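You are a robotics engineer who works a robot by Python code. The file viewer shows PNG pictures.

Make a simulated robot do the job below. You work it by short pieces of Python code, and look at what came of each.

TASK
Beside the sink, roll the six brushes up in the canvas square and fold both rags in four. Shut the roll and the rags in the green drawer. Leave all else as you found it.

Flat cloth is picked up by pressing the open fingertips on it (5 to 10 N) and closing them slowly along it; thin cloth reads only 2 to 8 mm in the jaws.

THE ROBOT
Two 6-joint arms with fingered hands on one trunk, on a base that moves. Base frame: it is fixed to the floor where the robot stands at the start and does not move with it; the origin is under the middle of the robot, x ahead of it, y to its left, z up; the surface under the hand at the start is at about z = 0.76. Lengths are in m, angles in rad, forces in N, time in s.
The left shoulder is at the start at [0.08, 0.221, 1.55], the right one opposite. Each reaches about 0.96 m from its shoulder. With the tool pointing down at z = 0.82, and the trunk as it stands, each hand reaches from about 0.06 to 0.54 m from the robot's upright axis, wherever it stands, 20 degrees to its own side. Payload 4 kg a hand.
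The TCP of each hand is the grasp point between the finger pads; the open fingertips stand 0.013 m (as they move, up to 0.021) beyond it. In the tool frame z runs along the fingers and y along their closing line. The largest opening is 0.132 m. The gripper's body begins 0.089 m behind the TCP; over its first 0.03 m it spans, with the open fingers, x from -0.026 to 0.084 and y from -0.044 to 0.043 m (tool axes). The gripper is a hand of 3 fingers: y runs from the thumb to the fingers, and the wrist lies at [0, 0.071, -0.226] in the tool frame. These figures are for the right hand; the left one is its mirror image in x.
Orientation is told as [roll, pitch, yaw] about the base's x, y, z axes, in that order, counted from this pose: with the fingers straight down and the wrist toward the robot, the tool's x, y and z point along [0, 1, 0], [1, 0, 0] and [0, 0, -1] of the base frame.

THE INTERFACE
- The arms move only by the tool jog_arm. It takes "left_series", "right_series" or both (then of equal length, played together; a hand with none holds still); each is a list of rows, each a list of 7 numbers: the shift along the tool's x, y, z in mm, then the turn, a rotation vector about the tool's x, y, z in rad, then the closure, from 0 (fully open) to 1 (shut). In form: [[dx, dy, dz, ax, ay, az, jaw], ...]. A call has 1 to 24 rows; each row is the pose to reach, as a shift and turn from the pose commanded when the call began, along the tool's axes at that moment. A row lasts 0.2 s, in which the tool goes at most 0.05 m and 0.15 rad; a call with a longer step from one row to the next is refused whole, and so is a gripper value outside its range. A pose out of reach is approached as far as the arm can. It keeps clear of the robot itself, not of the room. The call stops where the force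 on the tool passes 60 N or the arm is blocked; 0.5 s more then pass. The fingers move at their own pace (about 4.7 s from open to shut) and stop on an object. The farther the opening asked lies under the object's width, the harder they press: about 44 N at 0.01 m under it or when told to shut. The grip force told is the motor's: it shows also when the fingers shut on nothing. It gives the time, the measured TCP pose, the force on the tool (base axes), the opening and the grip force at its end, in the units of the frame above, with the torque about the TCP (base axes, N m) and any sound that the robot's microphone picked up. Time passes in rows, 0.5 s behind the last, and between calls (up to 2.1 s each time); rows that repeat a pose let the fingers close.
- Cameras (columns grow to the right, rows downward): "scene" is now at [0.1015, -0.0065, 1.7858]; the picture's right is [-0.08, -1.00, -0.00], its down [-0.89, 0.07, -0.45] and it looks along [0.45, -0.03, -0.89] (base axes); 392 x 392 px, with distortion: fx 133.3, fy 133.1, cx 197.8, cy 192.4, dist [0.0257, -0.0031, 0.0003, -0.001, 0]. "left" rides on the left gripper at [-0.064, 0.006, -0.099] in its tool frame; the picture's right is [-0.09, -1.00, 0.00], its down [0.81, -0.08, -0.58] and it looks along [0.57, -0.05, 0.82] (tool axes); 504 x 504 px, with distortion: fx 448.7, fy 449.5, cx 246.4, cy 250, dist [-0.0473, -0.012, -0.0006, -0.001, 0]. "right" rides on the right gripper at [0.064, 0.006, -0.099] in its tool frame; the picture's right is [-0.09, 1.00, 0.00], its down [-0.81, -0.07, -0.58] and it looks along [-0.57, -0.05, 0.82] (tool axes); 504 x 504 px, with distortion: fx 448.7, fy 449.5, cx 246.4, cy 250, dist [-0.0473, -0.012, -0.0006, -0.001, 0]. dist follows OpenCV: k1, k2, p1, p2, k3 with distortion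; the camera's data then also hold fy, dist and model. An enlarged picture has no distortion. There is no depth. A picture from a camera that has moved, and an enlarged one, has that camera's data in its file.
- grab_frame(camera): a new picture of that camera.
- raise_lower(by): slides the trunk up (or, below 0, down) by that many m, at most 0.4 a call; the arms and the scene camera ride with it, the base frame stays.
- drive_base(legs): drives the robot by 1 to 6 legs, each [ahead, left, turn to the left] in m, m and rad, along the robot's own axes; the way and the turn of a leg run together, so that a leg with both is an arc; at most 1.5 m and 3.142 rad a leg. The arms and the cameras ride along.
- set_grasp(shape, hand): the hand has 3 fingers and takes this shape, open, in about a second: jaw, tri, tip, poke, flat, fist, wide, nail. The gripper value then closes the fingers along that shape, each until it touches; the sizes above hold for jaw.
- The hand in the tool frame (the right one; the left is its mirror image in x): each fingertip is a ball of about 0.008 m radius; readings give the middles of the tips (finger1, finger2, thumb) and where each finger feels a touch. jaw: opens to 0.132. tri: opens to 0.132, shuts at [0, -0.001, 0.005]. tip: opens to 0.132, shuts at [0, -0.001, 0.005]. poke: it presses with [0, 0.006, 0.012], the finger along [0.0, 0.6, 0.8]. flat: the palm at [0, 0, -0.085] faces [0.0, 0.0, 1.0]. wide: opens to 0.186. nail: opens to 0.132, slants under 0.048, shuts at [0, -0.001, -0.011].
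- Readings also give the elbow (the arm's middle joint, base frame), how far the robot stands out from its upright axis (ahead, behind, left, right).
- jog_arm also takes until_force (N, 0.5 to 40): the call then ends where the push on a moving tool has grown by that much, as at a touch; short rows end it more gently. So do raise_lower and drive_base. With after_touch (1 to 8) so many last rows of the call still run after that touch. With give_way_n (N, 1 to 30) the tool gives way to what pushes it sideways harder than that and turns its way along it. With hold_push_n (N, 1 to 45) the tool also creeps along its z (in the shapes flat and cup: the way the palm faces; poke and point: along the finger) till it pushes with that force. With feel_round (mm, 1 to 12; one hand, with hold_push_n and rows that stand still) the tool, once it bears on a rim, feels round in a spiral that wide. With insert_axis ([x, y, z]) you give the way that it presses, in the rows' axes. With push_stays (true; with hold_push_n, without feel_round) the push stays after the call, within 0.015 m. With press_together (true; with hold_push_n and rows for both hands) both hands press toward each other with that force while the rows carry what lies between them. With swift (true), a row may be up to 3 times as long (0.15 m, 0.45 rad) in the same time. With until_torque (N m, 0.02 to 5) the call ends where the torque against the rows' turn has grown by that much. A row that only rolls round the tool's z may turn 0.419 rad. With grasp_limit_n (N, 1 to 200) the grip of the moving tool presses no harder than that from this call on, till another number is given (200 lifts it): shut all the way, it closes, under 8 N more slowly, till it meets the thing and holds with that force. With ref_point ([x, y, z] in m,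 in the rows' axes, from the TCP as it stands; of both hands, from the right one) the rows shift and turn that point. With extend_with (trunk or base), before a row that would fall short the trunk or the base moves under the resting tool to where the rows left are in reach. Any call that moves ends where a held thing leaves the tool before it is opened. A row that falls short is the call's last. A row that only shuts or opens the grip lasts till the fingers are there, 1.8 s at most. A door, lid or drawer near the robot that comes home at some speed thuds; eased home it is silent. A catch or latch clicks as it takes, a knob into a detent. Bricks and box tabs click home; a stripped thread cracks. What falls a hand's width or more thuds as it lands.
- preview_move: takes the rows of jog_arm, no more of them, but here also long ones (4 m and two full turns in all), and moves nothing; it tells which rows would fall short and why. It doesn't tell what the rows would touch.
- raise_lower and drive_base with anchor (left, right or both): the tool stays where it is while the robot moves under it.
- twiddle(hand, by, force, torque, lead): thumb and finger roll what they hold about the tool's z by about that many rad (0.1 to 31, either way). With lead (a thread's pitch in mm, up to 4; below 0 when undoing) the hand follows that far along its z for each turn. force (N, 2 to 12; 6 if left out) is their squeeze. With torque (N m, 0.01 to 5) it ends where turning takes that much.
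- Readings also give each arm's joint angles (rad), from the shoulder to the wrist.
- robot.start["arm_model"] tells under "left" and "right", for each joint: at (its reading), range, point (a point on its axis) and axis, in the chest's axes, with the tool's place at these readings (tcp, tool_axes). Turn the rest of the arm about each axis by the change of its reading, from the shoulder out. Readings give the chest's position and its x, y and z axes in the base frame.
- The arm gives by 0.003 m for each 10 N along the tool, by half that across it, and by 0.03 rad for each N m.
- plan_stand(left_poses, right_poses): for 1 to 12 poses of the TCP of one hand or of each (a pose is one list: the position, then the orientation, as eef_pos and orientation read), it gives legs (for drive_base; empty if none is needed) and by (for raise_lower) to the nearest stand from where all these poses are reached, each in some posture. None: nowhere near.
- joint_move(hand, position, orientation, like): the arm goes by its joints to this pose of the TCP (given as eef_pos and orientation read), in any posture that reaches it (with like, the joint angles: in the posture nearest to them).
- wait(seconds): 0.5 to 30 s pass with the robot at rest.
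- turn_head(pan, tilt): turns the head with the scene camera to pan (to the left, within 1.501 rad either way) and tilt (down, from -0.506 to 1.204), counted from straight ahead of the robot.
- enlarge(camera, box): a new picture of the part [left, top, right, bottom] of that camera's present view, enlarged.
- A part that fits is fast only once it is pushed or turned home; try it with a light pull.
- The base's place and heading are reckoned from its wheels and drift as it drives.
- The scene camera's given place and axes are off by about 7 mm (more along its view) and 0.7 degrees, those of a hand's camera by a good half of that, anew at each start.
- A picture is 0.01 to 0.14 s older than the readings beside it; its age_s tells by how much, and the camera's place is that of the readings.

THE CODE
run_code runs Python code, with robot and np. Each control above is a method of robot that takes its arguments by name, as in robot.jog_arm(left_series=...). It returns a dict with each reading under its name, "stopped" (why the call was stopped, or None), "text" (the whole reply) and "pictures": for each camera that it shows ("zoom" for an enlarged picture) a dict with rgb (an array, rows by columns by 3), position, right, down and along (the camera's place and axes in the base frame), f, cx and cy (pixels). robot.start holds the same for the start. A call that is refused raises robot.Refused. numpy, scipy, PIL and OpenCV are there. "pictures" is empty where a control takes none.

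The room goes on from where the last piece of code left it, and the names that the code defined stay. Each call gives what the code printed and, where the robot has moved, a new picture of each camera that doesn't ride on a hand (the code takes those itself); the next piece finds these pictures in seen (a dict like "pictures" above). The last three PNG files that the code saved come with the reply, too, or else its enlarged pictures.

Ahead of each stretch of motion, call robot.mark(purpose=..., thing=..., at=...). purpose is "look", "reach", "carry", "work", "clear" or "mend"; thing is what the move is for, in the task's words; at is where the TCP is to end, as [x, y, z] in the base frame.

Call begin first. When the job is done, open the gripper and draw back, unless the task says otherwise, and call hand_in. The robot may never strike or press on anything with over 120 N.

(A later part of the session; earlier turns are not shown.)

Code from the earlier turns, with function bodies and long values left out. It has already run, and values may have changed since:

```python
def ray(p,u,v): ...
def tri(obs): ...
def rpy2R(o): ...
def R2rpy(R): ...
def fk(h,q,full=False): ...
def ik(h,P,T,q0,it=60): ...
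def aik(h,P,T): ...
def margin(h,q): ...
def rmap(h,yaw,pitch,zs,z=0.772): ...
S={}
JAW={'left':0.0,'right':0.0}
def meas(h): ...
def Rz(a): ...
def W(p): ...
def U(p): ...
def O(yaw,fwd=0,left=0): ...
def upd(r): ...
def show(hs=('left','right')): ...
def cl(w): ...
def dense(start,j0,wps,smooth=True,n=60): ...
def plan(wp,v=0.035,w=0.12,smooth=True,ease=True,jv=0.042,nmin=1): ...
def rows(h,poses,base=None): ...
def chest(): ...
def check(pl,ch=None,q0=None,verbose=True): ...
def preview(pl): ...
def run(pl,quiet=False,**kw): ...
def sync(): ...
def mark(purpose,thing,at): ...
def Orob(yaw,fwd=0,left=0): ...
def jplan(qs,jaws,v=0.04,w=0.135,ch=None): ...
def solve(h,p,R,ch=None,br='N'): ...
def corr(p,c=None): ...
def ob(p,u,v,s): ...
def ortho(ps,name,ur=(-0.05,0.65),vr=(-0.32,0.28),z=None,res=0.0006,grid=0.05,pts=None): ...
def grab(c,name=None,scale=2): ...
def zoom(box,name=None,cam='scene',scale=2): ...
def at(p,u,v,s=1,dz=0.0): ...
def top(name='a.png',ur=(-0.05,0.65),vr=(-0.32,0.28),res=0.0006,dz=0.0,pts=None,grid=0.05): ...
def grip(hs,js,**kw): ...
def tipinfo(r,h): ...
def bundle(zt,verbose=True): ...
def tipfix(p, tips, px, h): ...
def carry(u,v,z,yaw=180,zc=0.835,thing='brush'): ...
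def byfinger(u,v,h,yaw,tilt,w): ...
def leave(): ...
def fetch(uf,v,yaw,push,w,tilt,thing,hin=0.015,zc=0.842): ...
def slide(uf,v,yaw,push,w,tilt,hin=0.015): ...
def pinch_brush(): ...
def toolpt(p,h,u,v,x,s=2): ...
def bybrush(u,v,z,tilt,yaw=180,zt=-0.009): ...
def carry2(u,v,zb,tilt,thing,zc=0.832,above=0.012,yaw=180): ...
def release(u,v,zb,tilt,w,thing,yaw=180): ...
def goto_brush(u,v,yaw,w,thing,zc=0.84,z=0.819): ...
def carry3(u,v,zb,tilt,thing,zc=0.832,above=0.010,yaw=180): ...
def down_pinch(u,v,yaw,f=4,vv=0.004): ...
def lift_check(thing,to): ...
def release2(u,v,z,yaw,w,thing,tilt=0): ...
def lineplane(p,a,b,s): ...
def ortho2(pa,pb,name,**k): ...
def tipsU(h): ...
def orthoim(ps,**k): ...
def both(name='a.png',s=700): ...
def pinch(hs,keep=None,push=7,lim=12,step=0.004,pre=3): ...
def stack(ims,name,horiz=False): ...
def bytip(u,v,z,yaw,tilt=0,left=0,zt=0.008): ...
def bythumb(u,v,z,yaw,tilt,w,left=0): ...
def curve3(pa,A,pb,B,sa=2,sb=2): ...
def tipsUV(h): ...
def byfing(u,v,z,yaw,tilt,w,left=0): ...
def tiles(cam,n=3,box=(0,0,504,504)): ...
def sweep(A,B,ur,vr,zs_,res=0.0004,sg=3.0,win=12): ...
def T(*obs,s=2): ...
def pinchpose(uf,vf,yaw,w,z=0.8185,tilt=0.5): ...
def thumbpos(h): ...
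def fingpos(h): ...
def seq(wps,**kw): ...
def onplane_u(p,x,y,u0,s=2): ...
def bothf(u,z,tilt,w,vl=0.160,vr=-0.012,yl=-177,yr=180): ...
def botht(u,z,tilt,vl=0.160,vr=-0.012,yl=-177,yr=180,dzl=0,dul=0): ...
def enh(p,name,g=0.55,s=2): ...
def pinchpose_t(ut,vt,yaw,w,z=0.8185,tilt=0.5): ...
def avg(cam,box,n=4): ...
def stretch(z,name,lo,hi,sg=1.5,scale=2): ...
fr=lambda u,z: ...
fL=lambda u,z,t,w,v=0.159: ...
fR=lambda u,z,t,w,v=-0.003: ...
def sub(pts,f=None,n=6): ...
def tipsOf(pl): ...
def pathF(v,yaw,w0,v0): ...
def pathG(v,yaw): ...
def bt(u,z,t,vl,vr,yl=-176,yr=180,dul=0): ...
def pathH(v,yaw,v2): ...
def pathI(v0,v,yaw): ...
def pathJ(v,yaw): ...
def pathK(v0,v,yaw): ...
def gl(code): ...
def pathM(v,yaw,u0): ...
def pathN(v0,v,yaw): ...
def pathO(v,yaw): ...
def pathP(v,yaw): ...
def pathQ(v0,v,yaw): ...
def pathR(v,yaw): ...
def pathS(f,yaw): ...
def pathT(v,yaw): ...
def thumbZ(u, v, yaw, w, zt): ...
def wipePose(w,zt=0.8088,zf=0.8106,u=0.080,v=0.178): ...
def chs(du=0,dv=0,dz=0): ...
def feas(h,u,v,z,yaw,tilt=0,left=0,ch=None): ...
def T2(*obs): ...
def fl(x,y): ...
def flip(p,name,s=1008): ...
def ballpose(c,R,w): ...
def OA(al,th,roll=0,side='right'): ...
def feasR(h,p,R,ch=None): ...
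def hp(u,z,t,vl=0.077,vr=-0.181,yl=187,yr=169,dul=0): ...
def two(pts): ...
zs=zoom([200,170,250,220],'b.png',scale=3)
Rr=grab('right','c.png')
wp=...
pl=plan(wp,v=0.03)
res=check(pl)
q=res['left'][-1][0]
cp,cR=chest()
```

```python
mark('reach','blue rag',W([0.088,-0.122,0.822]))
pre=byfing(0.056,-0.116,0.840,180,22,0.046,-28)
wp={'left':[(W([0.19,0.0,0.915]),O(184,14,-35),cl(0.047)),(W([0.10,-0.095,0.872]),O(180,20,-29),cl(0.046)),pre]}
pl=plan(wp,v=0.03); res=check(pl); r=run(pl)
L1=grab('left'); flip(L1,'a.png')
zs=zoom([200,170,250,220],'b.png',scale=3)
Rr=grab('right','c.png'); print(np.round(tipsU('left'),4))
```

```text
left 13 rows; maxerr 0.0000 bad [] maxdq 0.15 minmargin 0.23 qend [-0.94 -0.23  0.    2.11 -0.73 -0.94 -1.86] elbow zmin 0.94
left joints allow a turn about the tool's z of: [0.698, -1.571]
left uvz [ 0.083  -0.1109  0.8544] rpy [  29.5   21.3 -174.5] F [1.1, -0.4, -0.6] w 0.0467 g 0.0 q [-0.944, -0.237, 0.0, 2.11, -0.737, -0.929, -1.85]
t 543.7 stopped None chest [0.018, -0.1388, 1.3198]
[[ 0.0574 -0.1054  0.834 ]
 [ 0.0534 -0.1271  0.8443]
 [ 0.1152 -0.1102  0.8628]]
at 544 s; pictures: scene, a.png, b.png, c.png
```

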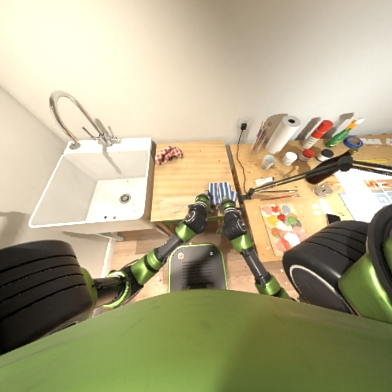

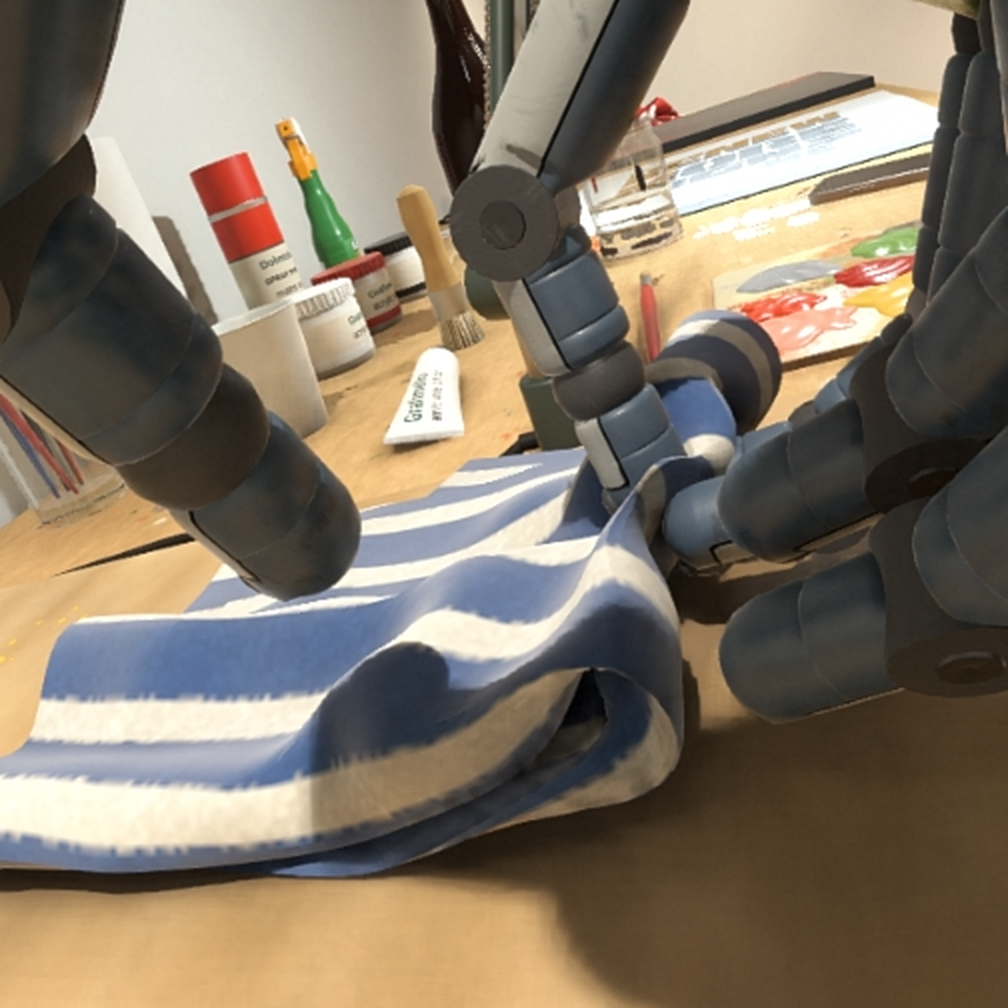

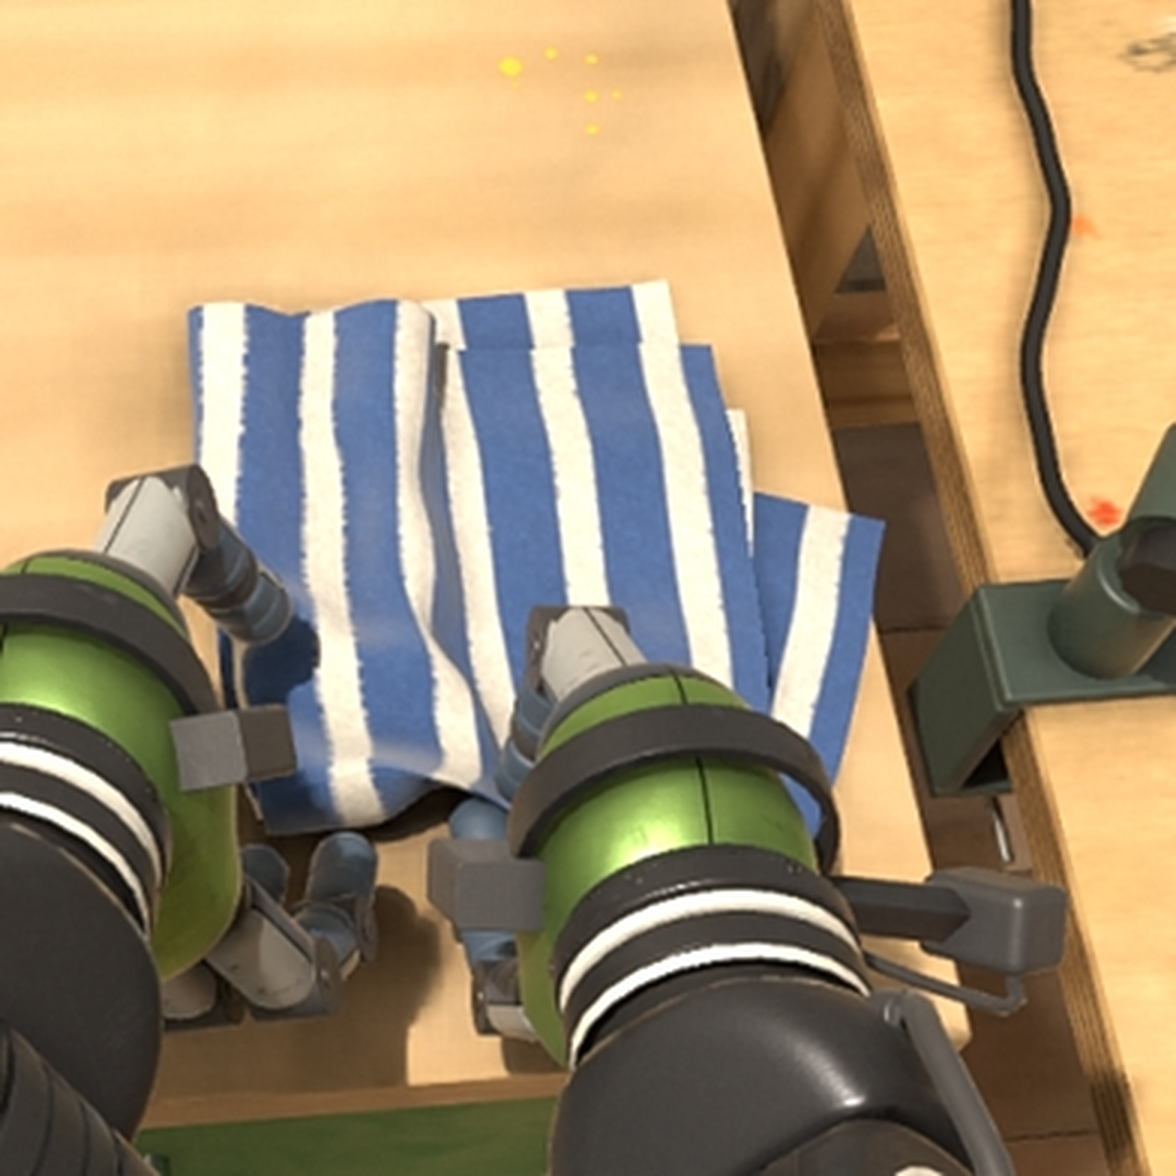

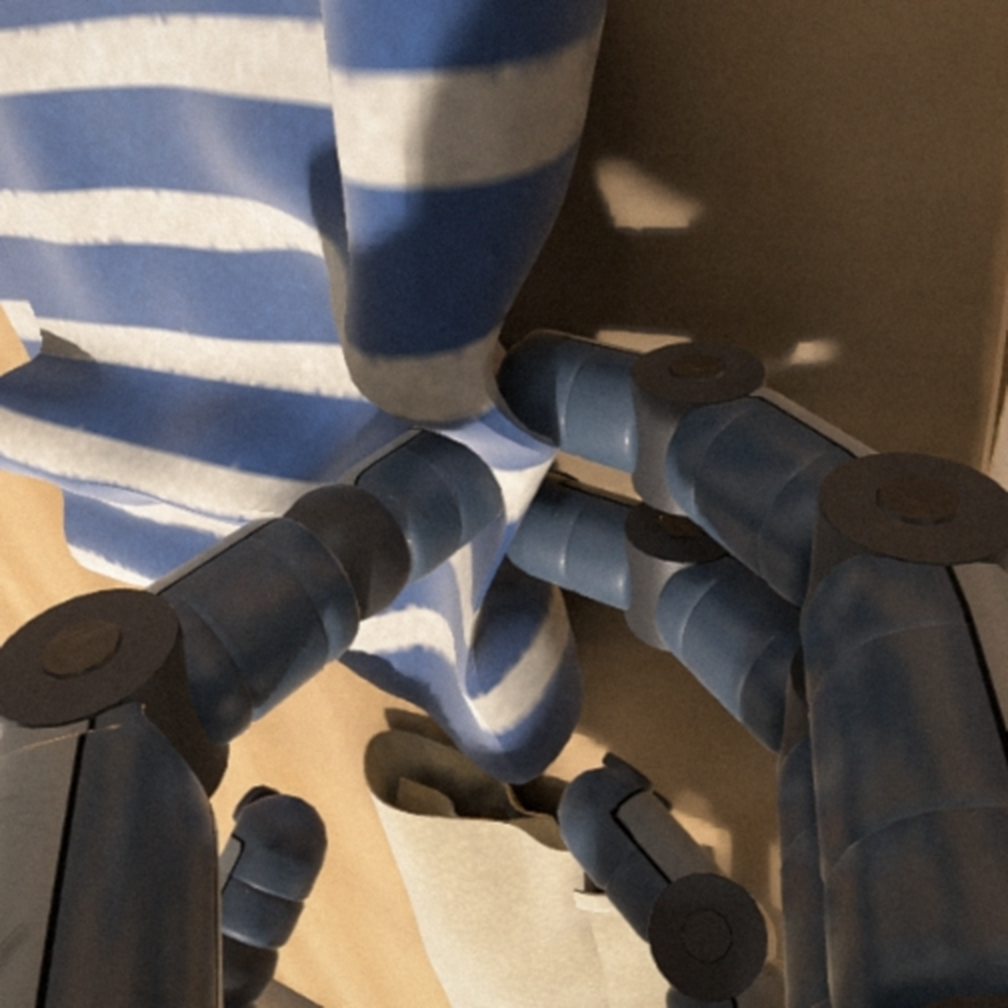

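```python
Rl=O(181,9,-27)
p0=ballpose([0.090,-0.1225,0.8225],Rl,0.048); p1=ballpose([0.088,-0.1225,0.8175],Rl,0.02); p2=ballpose([0.087,-0.1225,0.8175],Rl,0.0)
pl=plan({'left':[ballpose([0.089,-0.121,0.838],O(181,14,-27),0.048),p0]},v=0.012); check(pl)
pl['left']+= [ballpose([0.089,-0.1225,0.8195],Rl,0.036),p1,p2,p2]
r=run(pl,grasp_limit_n=14); tipinfo(r,'left')
L1=grab('left'); flip(L1,'a.png')
Rr=grab('right','c.png'); print(np.round(tipsU('left'),4))
```

```text
left 4 rows; maxerr 0.0002 bad [] maxdq 0.13 minmargin 0.47 qend [-0.83 -0.13  0.    2.02 -0.42 -1.03 -2.06] elbow zmin 0.94
left joints allow a turn about the tool's z of: [0.524, -1.396]
left uvz [ 0.0866 -0.1189  0.8209] rpy [  27.3    8.3 -177.2] F [0.2, -1.0, 0.6] w 0.016 g 6.6 q [-0.838, -0.145, 0.0, 2.019, -0.424, -1.014, -2.046]
t 546.1 stopped None chest [0.018, -0.1388, 1.3198]
left tips z-ZT [0.0104, 0.0204, 0.0209] tool [[-0.0115, 0.0131, 0.0039], [0.0111, 0.0148, 0.0039], [0.0007, -0.0119, 0.0023]] touch [[-0.0152, 0.0111, 0.0122], None, None] meanF None
[[ 0.0745 -0.1111  0.8104]
 [ 0.0723 -0.1313  0.8204]
 [ 0.0987 -0.12    0.8209]]
at 547 s; pictures: scene, a.png, c.png
```

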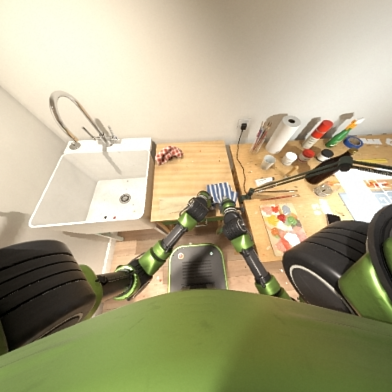

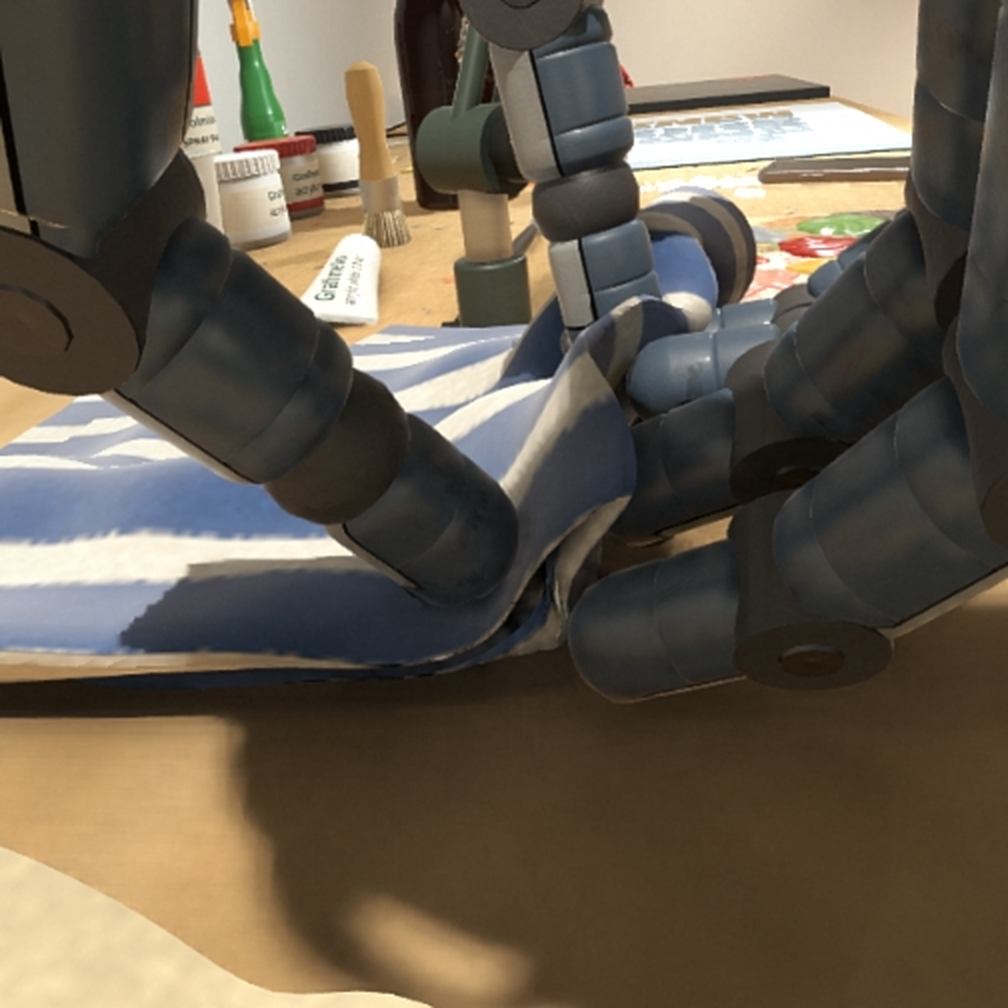

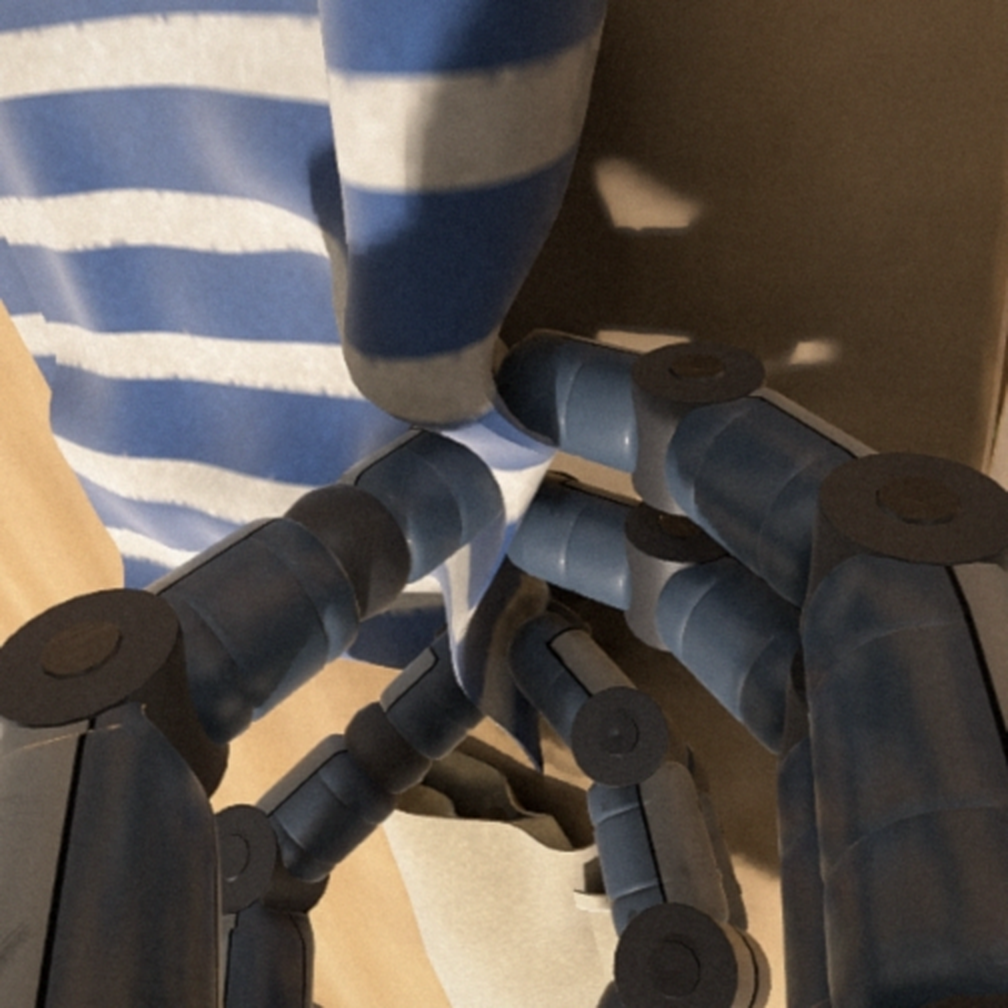

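```python
print(JAW)
mark('reach','blue rag',W([0.075,-0.228,0.82]))
wp={'right':[(W([0.0715,-0.1755,0.832]),O(174,26),cl(0.022)),(W([0.069,-0.178,0.850]),O(174,18),cl(0.05)),(W([0.068,-0.205,0.862]),O(175,14),cl(0.056))]}
pl=plan(wp,v=0.015); res=check(pl); r=run(pl); show(['left'])
L1=grab('left'); flip(L1,'a.png')
zs=zoom([200,170,250,220],'b.png',scale=3)
Rr=grab('right'); enh(Rr,'c.png',g=0.7); print(np.round(tipsU('right'),4))
```

```text
{'left': 1.0, 'right': 1.0}
right 13 rows; maxerr 0.0000 bad [] maxdq 0.11 minmargin 0.10 qend [-0.13 -0.51  0.    2.45 -0.18 -1.02 -2.9 ] elbow zmin 0.97
right joints allow a turn about the tool's z of: [1.396, 0.0]
right uvz [ 0.0663 -0.2052  0.8613] rpy [ -1.4  14.  174.8] F [-0.5, 0.9, -0.5] w 0.055 g 0.0 q [-0.134, -0.527, 0.0, 2.463, -0.188, -1.011, -2.896]
t 550.4 stopped None chest [0.0183, -0.1387, 1.3198]
left uvz [ 0.0872 -0.1192  0.8206] rpy [  27.3    8.3 -177.2] F [0.5, -0.6, 0.2] w 0.0099 g 6.1 q [-0.838, -0.145, 0.0, 2.018, -0.424, -1.012, -2.046]
t 550.4 stopped None chest [0.0183, -0.1387, 1.3198]
[[ 0.0333 -0.2146  0.8477]
 [ 0.0345 -0.1896  0.8487]
 [ 0.1023 -0.2088  0.8666]]
at 550 s; pictures: scene, a.png, b.png, c.png
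```

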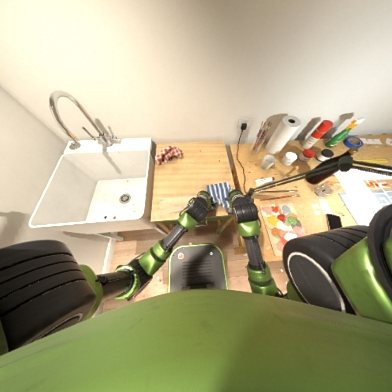

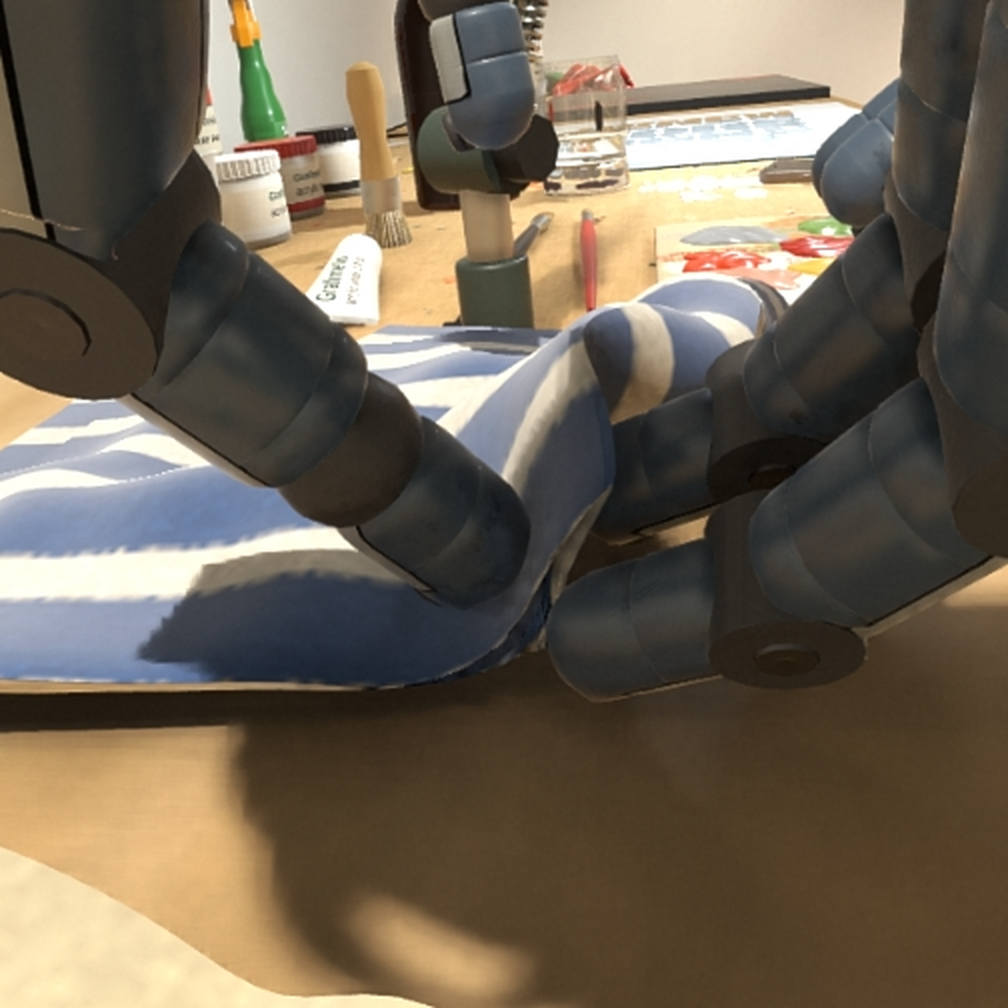

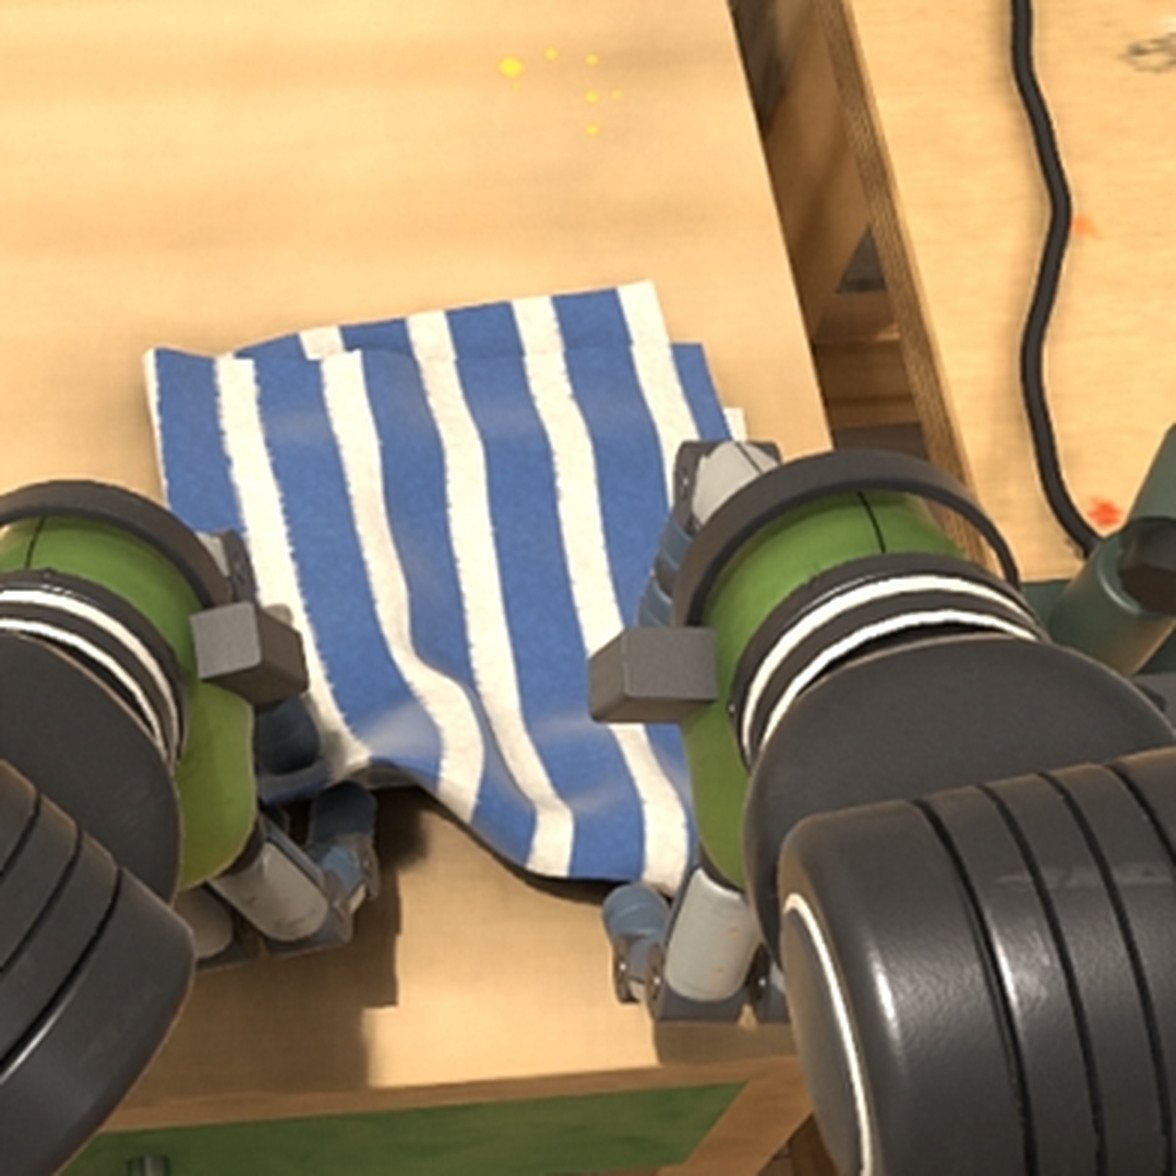

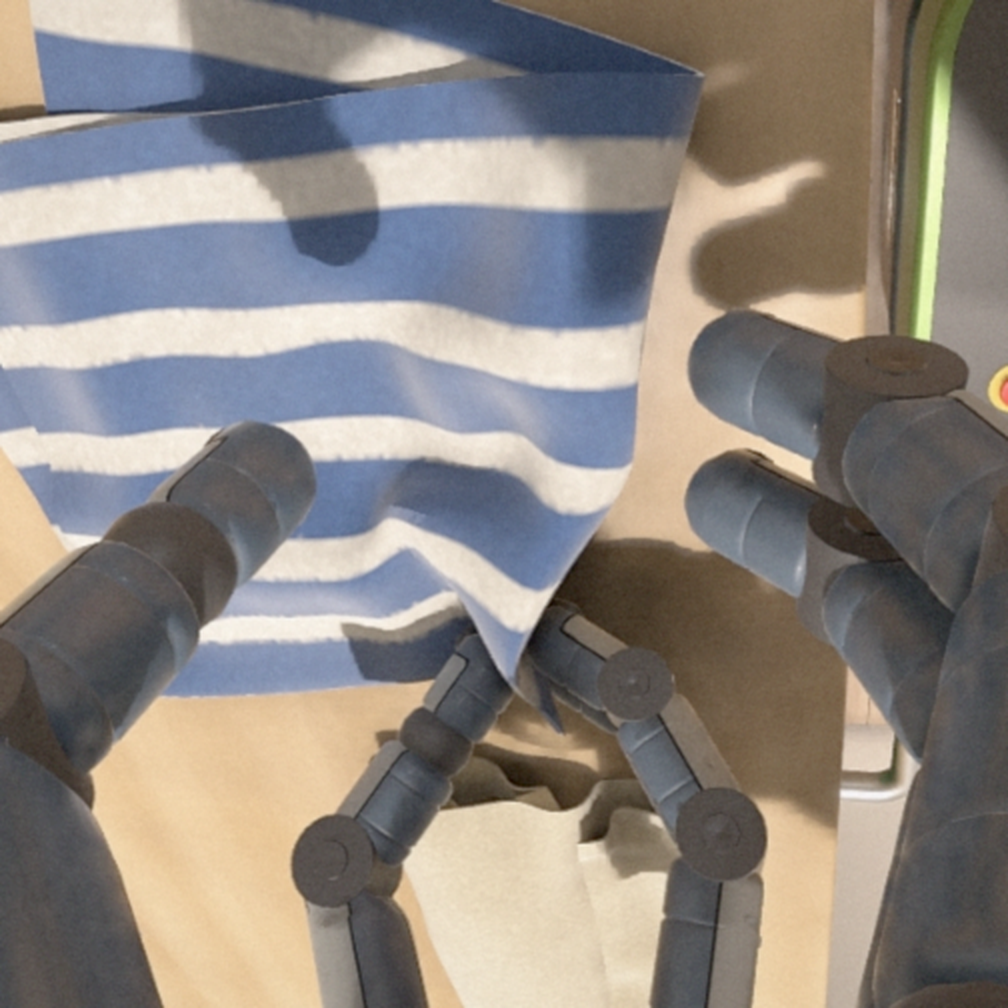

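```python
for dz in (0.008,0.014,0.02): print(dz,[np.round(at(Rr,x,y,2,dz),4).tolist() for x,y in [(703,73),(672,205),(640,385),(630,470)]])
print(T2((Rr,645,323,2),(zs,645,882,3)),T2((Rr,630,468,2),(zs,568,876,3)))
ortho(Rr,'a.png',ur=(0.0,0.17),vr=(-0.28,-0.09),z=0.812,res=0.0002,grid=0.01,pts=tipsU('right'))
for t in (0,8): print([feas('right',u,-0.225,0.82,172,t) for u in (0.065,0.09)])
```

```text
0.008 [[0.0382, -0.2437, 0.808], [0.0447, -0.2231, 0.808], [0.0535, -0.1883, 0.808], [0.0575, -0.1681, 0.808]]
0.014 [[0.0378, -0.2449, 0.814], [0.044, -0.2252, 0.814], [0.0525, -0.1917, 0.814], [0.0563, -0.1723, 0.814]]
0.02 [[0.0374, -0.2461, 0.82], [0.0433, -0.2272, 0.82], [0.0515, -0.195, 0.82], [0.0552, -0.1765, 0.82]]
(array([ 0.0528, -0.2022,  0.8112]), [[-5.2, 2.1], [0.9, 2.5]]) (array([ 0.0539, -0.1799,  0.824 ]), [[1.1, -0.4], [-0.2, -0.6]])
[(0.02, 0.96), (0.02, 0.95)]
[(0.05, 0.97), (0.05, 0.96)]
at 550 s; pictures: a.png
```

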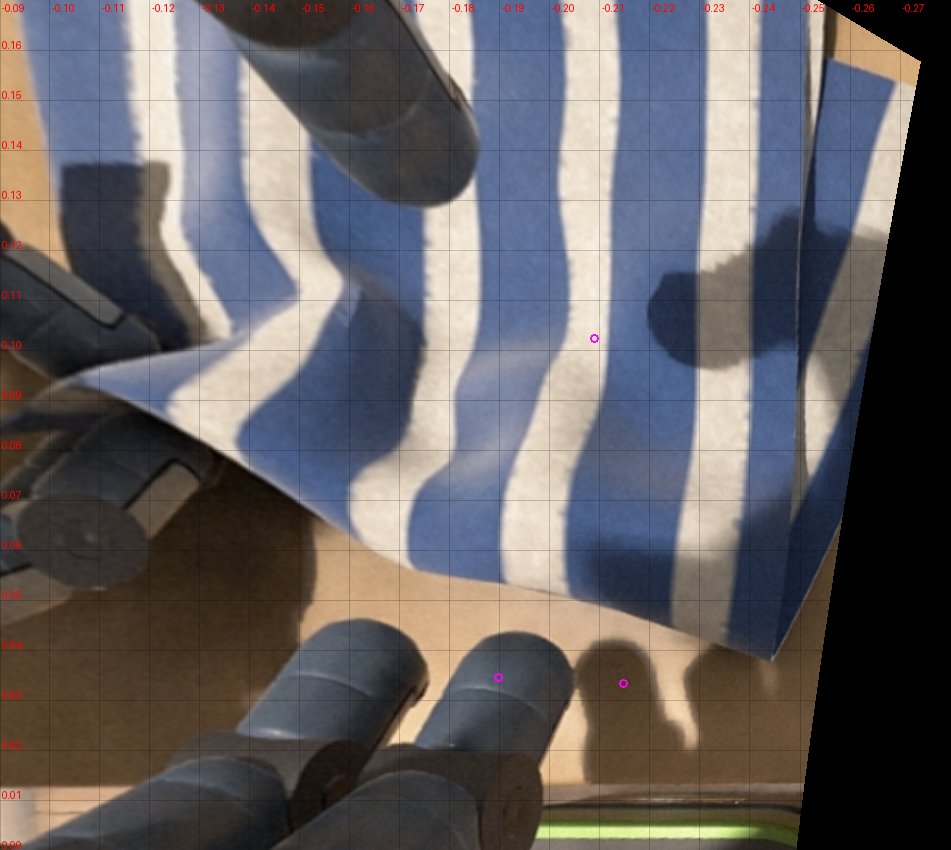

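```python
tp=(0.105,-0.232)
pl=plan({'right':[bythumb(tp[0],tp[1]+0.004,0.838,169,7,0.062),bythumb(tp[0],tp[1],0.8175,168,4,0.062)]},v=0.012)
pl['right']+=[bythumb(tp[0],tp[1],0.8175,168,t,w) for t,w in [(4,0.057),(3.5,0.052),(3,0.047),(2,0.042),(1,0.037),(0,0.032),(0,0.027),(0,0.022),(0,0.017),(0,0.012),(0,0.007)]]
q=pl['right'][-1]; pl['right']+=[(q[0],q[1],1.0)]*3
check(pl); r=run(pl,grasp_limit_n=14); tipinfo(r,'right')
Rr=grab('right'); enh(Rr,'a.png',g=0.7)
zs=zoom([200,170,250,220],'b.png',scale=3)
```

```text
right 20 rows; maxerr 0.0002 bad [] maxdq 0.04 minmargin 0.09 qend [-0.03 -0.29  0.    2.26 -0.16 -1.29 -2.92] elbow zmin 0.95
right joints allow a turn about the tool's z of: [1.222, 0.0]
right uvz [ 0.0914 -0.2295  0.8204] rpy [ 1.000e-01 -4.000e-01  1.678e+02] F [-0.4, 1.0, -0.1] w 0.0096 g 14.2 q [-0.035, -0.298, 0.0, 2.265, -0.162, -1.292, -2.909]
t 554.9 stopped None chest [0.0187, -0.1386, 1.3198]
right tips z-ZT [0.0162, 0.0162, 0.0188] tool [[0.0119, 0.0089, 0.0043], [-0.0108, 0.0104, 0.0043], [-0.0001, -0.009, 0.0015]] touch None meanF [-0.4, 0.91, -0.19]
at 555 s; pictures: scene, a.png, b.png
```

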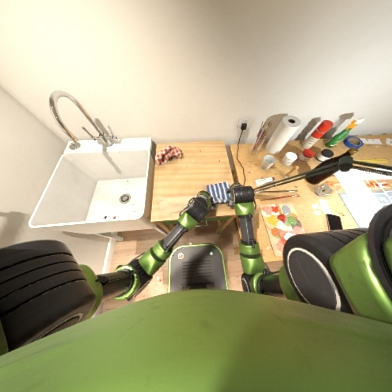

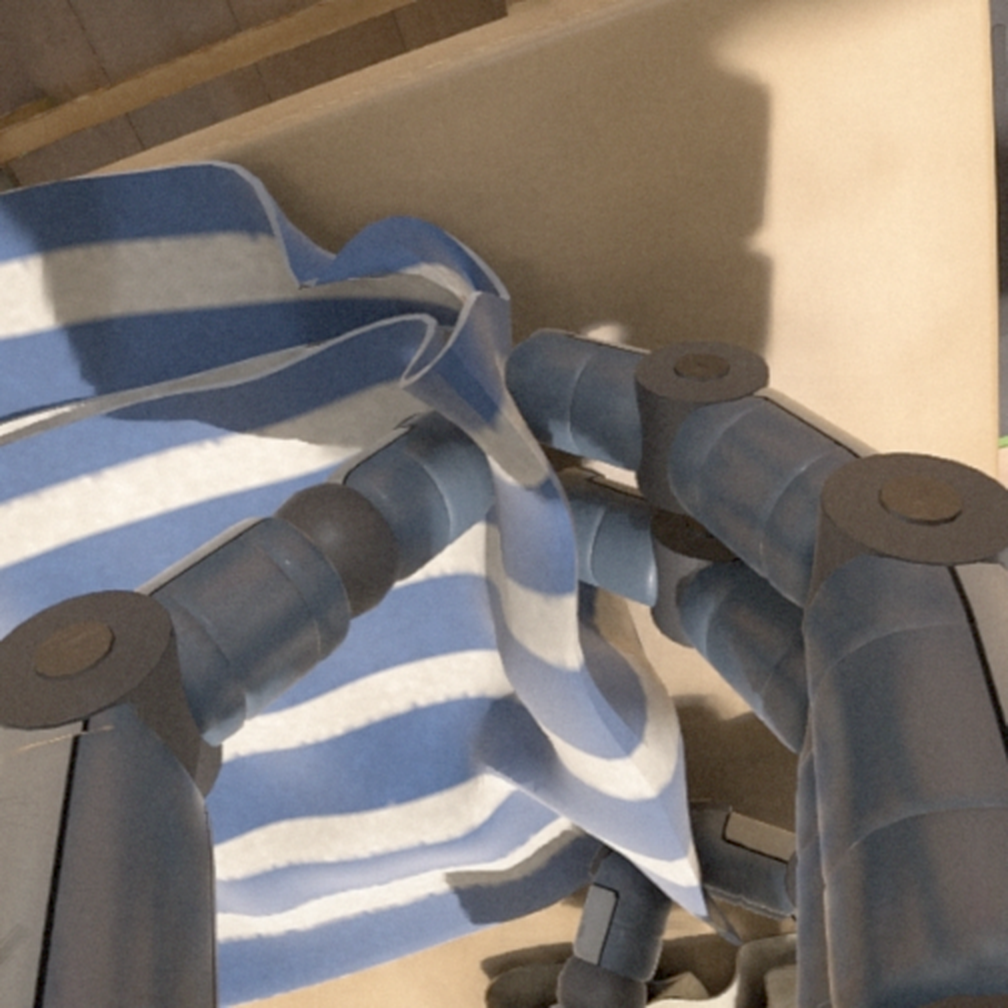

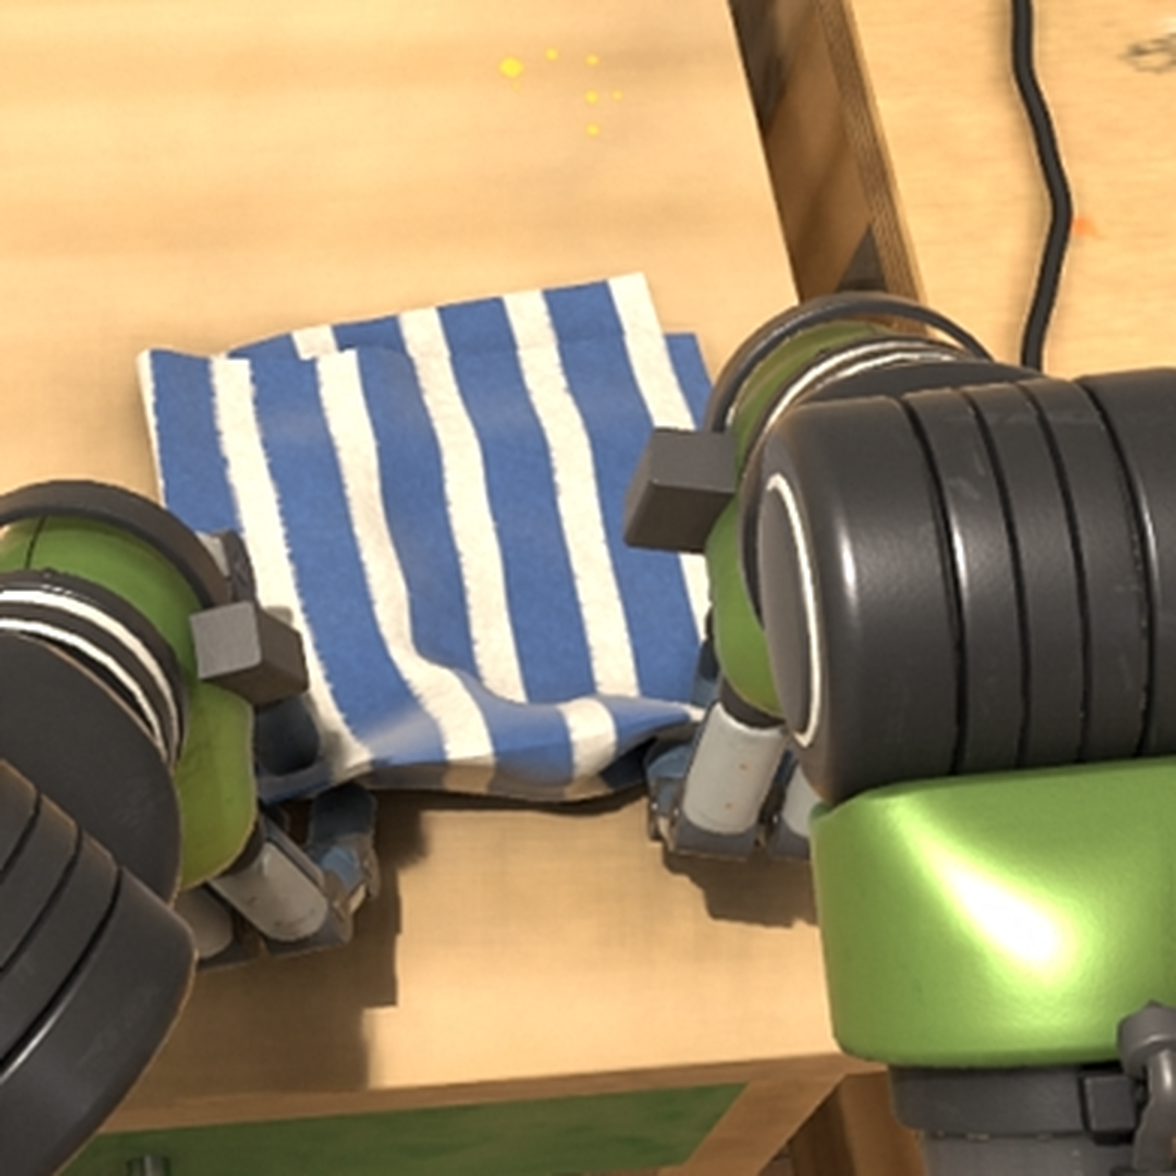

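```python
def sp(u,z,t,vl=-0.112,vr=-0.228,ll=-24,lr=4,yl=182,yr=168,dul=0):
    return ballpose([u+dul,vl,z],O(yl,t,ll),0),ballpose([u,vr,z],O(yr,t,lr),0)
def twos(pts):
    P=[sp(**q) for q in pts]; return {'left':[a for a,b in P],'right':[b for a,b in P]}
mark('mend','blue rag',W([0.34,-0.222,0.965]))
wp=twos([dict(u=0.125,z=0.87,t=8,vl=-0.116,vr=-0.229),dict(u=0.20,z=0.95,t=12,vl=-0.110,vr=-0.226),dict(u=0.27,z=0.972,t=14,vl=-0.106,vr=-0.223),dict(u=0.34,z=0.965,t=14,vl=-0.105,vr=-0.222)])
pl=plan(wp,v=0.025); res=check(pl); r=run(pl)
L,Rr=both('a.png')
zs=zoom([190,135,240,185],'b.png',scale=3)
```

```text
left 14 rows; maxerr 0.0000 bad [] maxdq 0.08 minmargin 0.49 qend [-0.48  0.46  0.    1.67 -0.17 -1.14 -2.47] elbow zmin 0.94
right 14 rows; maxerr 0.0001 bad [] maxdq 0.09 minmargin 0.06 qend [-0.    0.35  0.    1.91 -0.09 -1.34 -2.91] elbow zmin 0.94
min wrist dist 0.201
left joints allow a turn about the tool's z of: [0.349, -1.396] | right joints allow a turn about the tool's z of: [1.396, 0.0]
left uvz [ 0.34   -0.1027  0.9681] rpy [  25.    12.6 -175.2] F [0.3, -2.3, 0.1] w 0.0061 g 11.0 q [-0.482, 0.452, 0.0, 1.695, -0.162, -1.154, -2.47]
right uvz [ 0.3383 -0.2232  0.9672] rpy [ -6.8  12.5 167.3] F [-1.5, 3.2, -0.5] w 0.0093 g 14.6 q [-0.003, 0.346, 0.0, 1.93, -0.087, -1.353, -2.913]
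t 558.3 stopped None chest [0.0211, -0.1387, 1.3198]
at 559 s; pictures: scene, a.png, b.png
```

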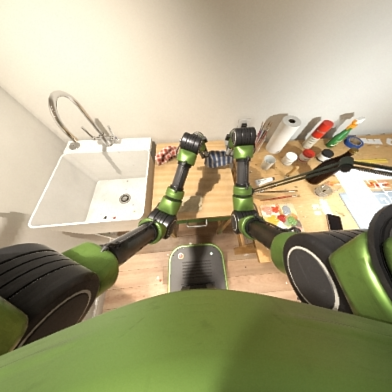

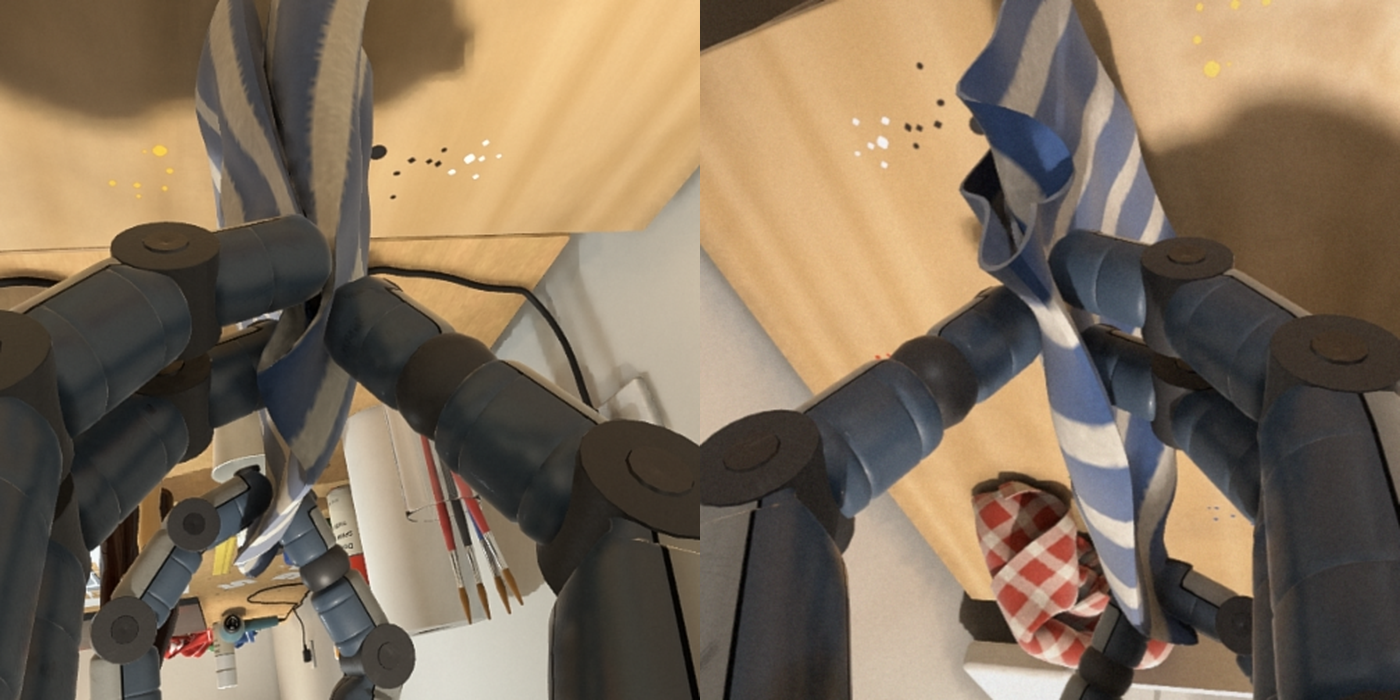

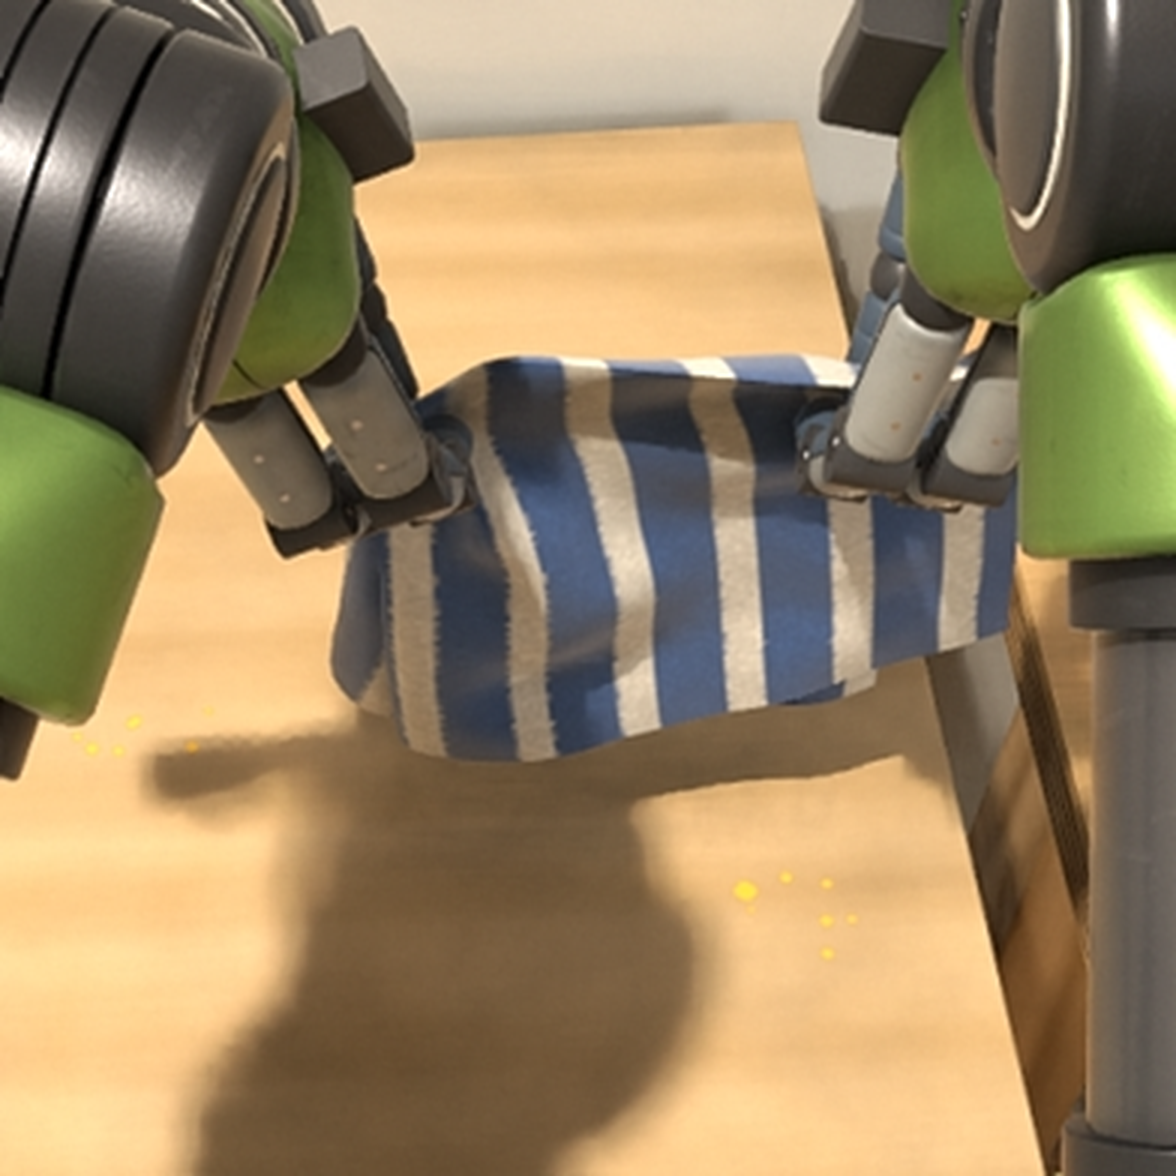

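```python
mark('work','blue rag',W([0.09,-0.216,0.825]))
k=dict(vl=-0.102,vr=-0.216)
wp=twos([dict(u=0.312,z=0.938,t=18,**k),dict(u=0.26,z=0.918,t=22,**k),dict(u=0.20,z=0.893,t=24,**k),dict(u=0.135,z=0.853,t=26,**k),dict(u=0.092,z=0.824,t=26,**k)])
pl=plan(wp,v=0.02); res=check(pl); r=run(pl)
L,Rr=both('a.png')
zs=zoom([195,165,250,220],'b.png',scale=3)
```

```text
left 16 rows; maxerr 0.0000 bad [] maxdq 0.07 minmargin 0.53 qend [-0.97 -0.24  0.    2.03 -0.9  -0.93 -1.73] elbow zmin 0.94
right 16 rows; maxerr 0.0002 bad [] maxdq 0.07 minmargin 0.10 qend [-0.04 -0.6   0.    2.32 -0.22 -0.59 -2.73] elbow zmin 0.94
min wrist dist 0.196
left joints allow a turn about the tool's z of: [0.698, -1.745] | right joints allow a turn about the tool's z of: [1.92, 0.0]
left uvz [ 0.0905 -0.0989  0.8267] rpy [  26.5   24.1 -172.5] F [1.0, -0.3, 0.0] w 0.0038 g 6.3 q [-0.969, -0.246, 0.0, 2.03, -0.89, -0.923, -1.737]
right uvz [ 0.088  -0.2165  0.8274] rpy [ -9.7  24.3 165.9] F [-0.3, 2.3, -0.3] w 0.0093 g 13.8 q [-0.049, -0.609, 0.0, 2.321, -0.239, -0.597, -2.71]
t 563.2 stopped None chest [0.0181, -0.1386, 1.3198]
at 563 s; pictures: scene, a.png, b.png
```

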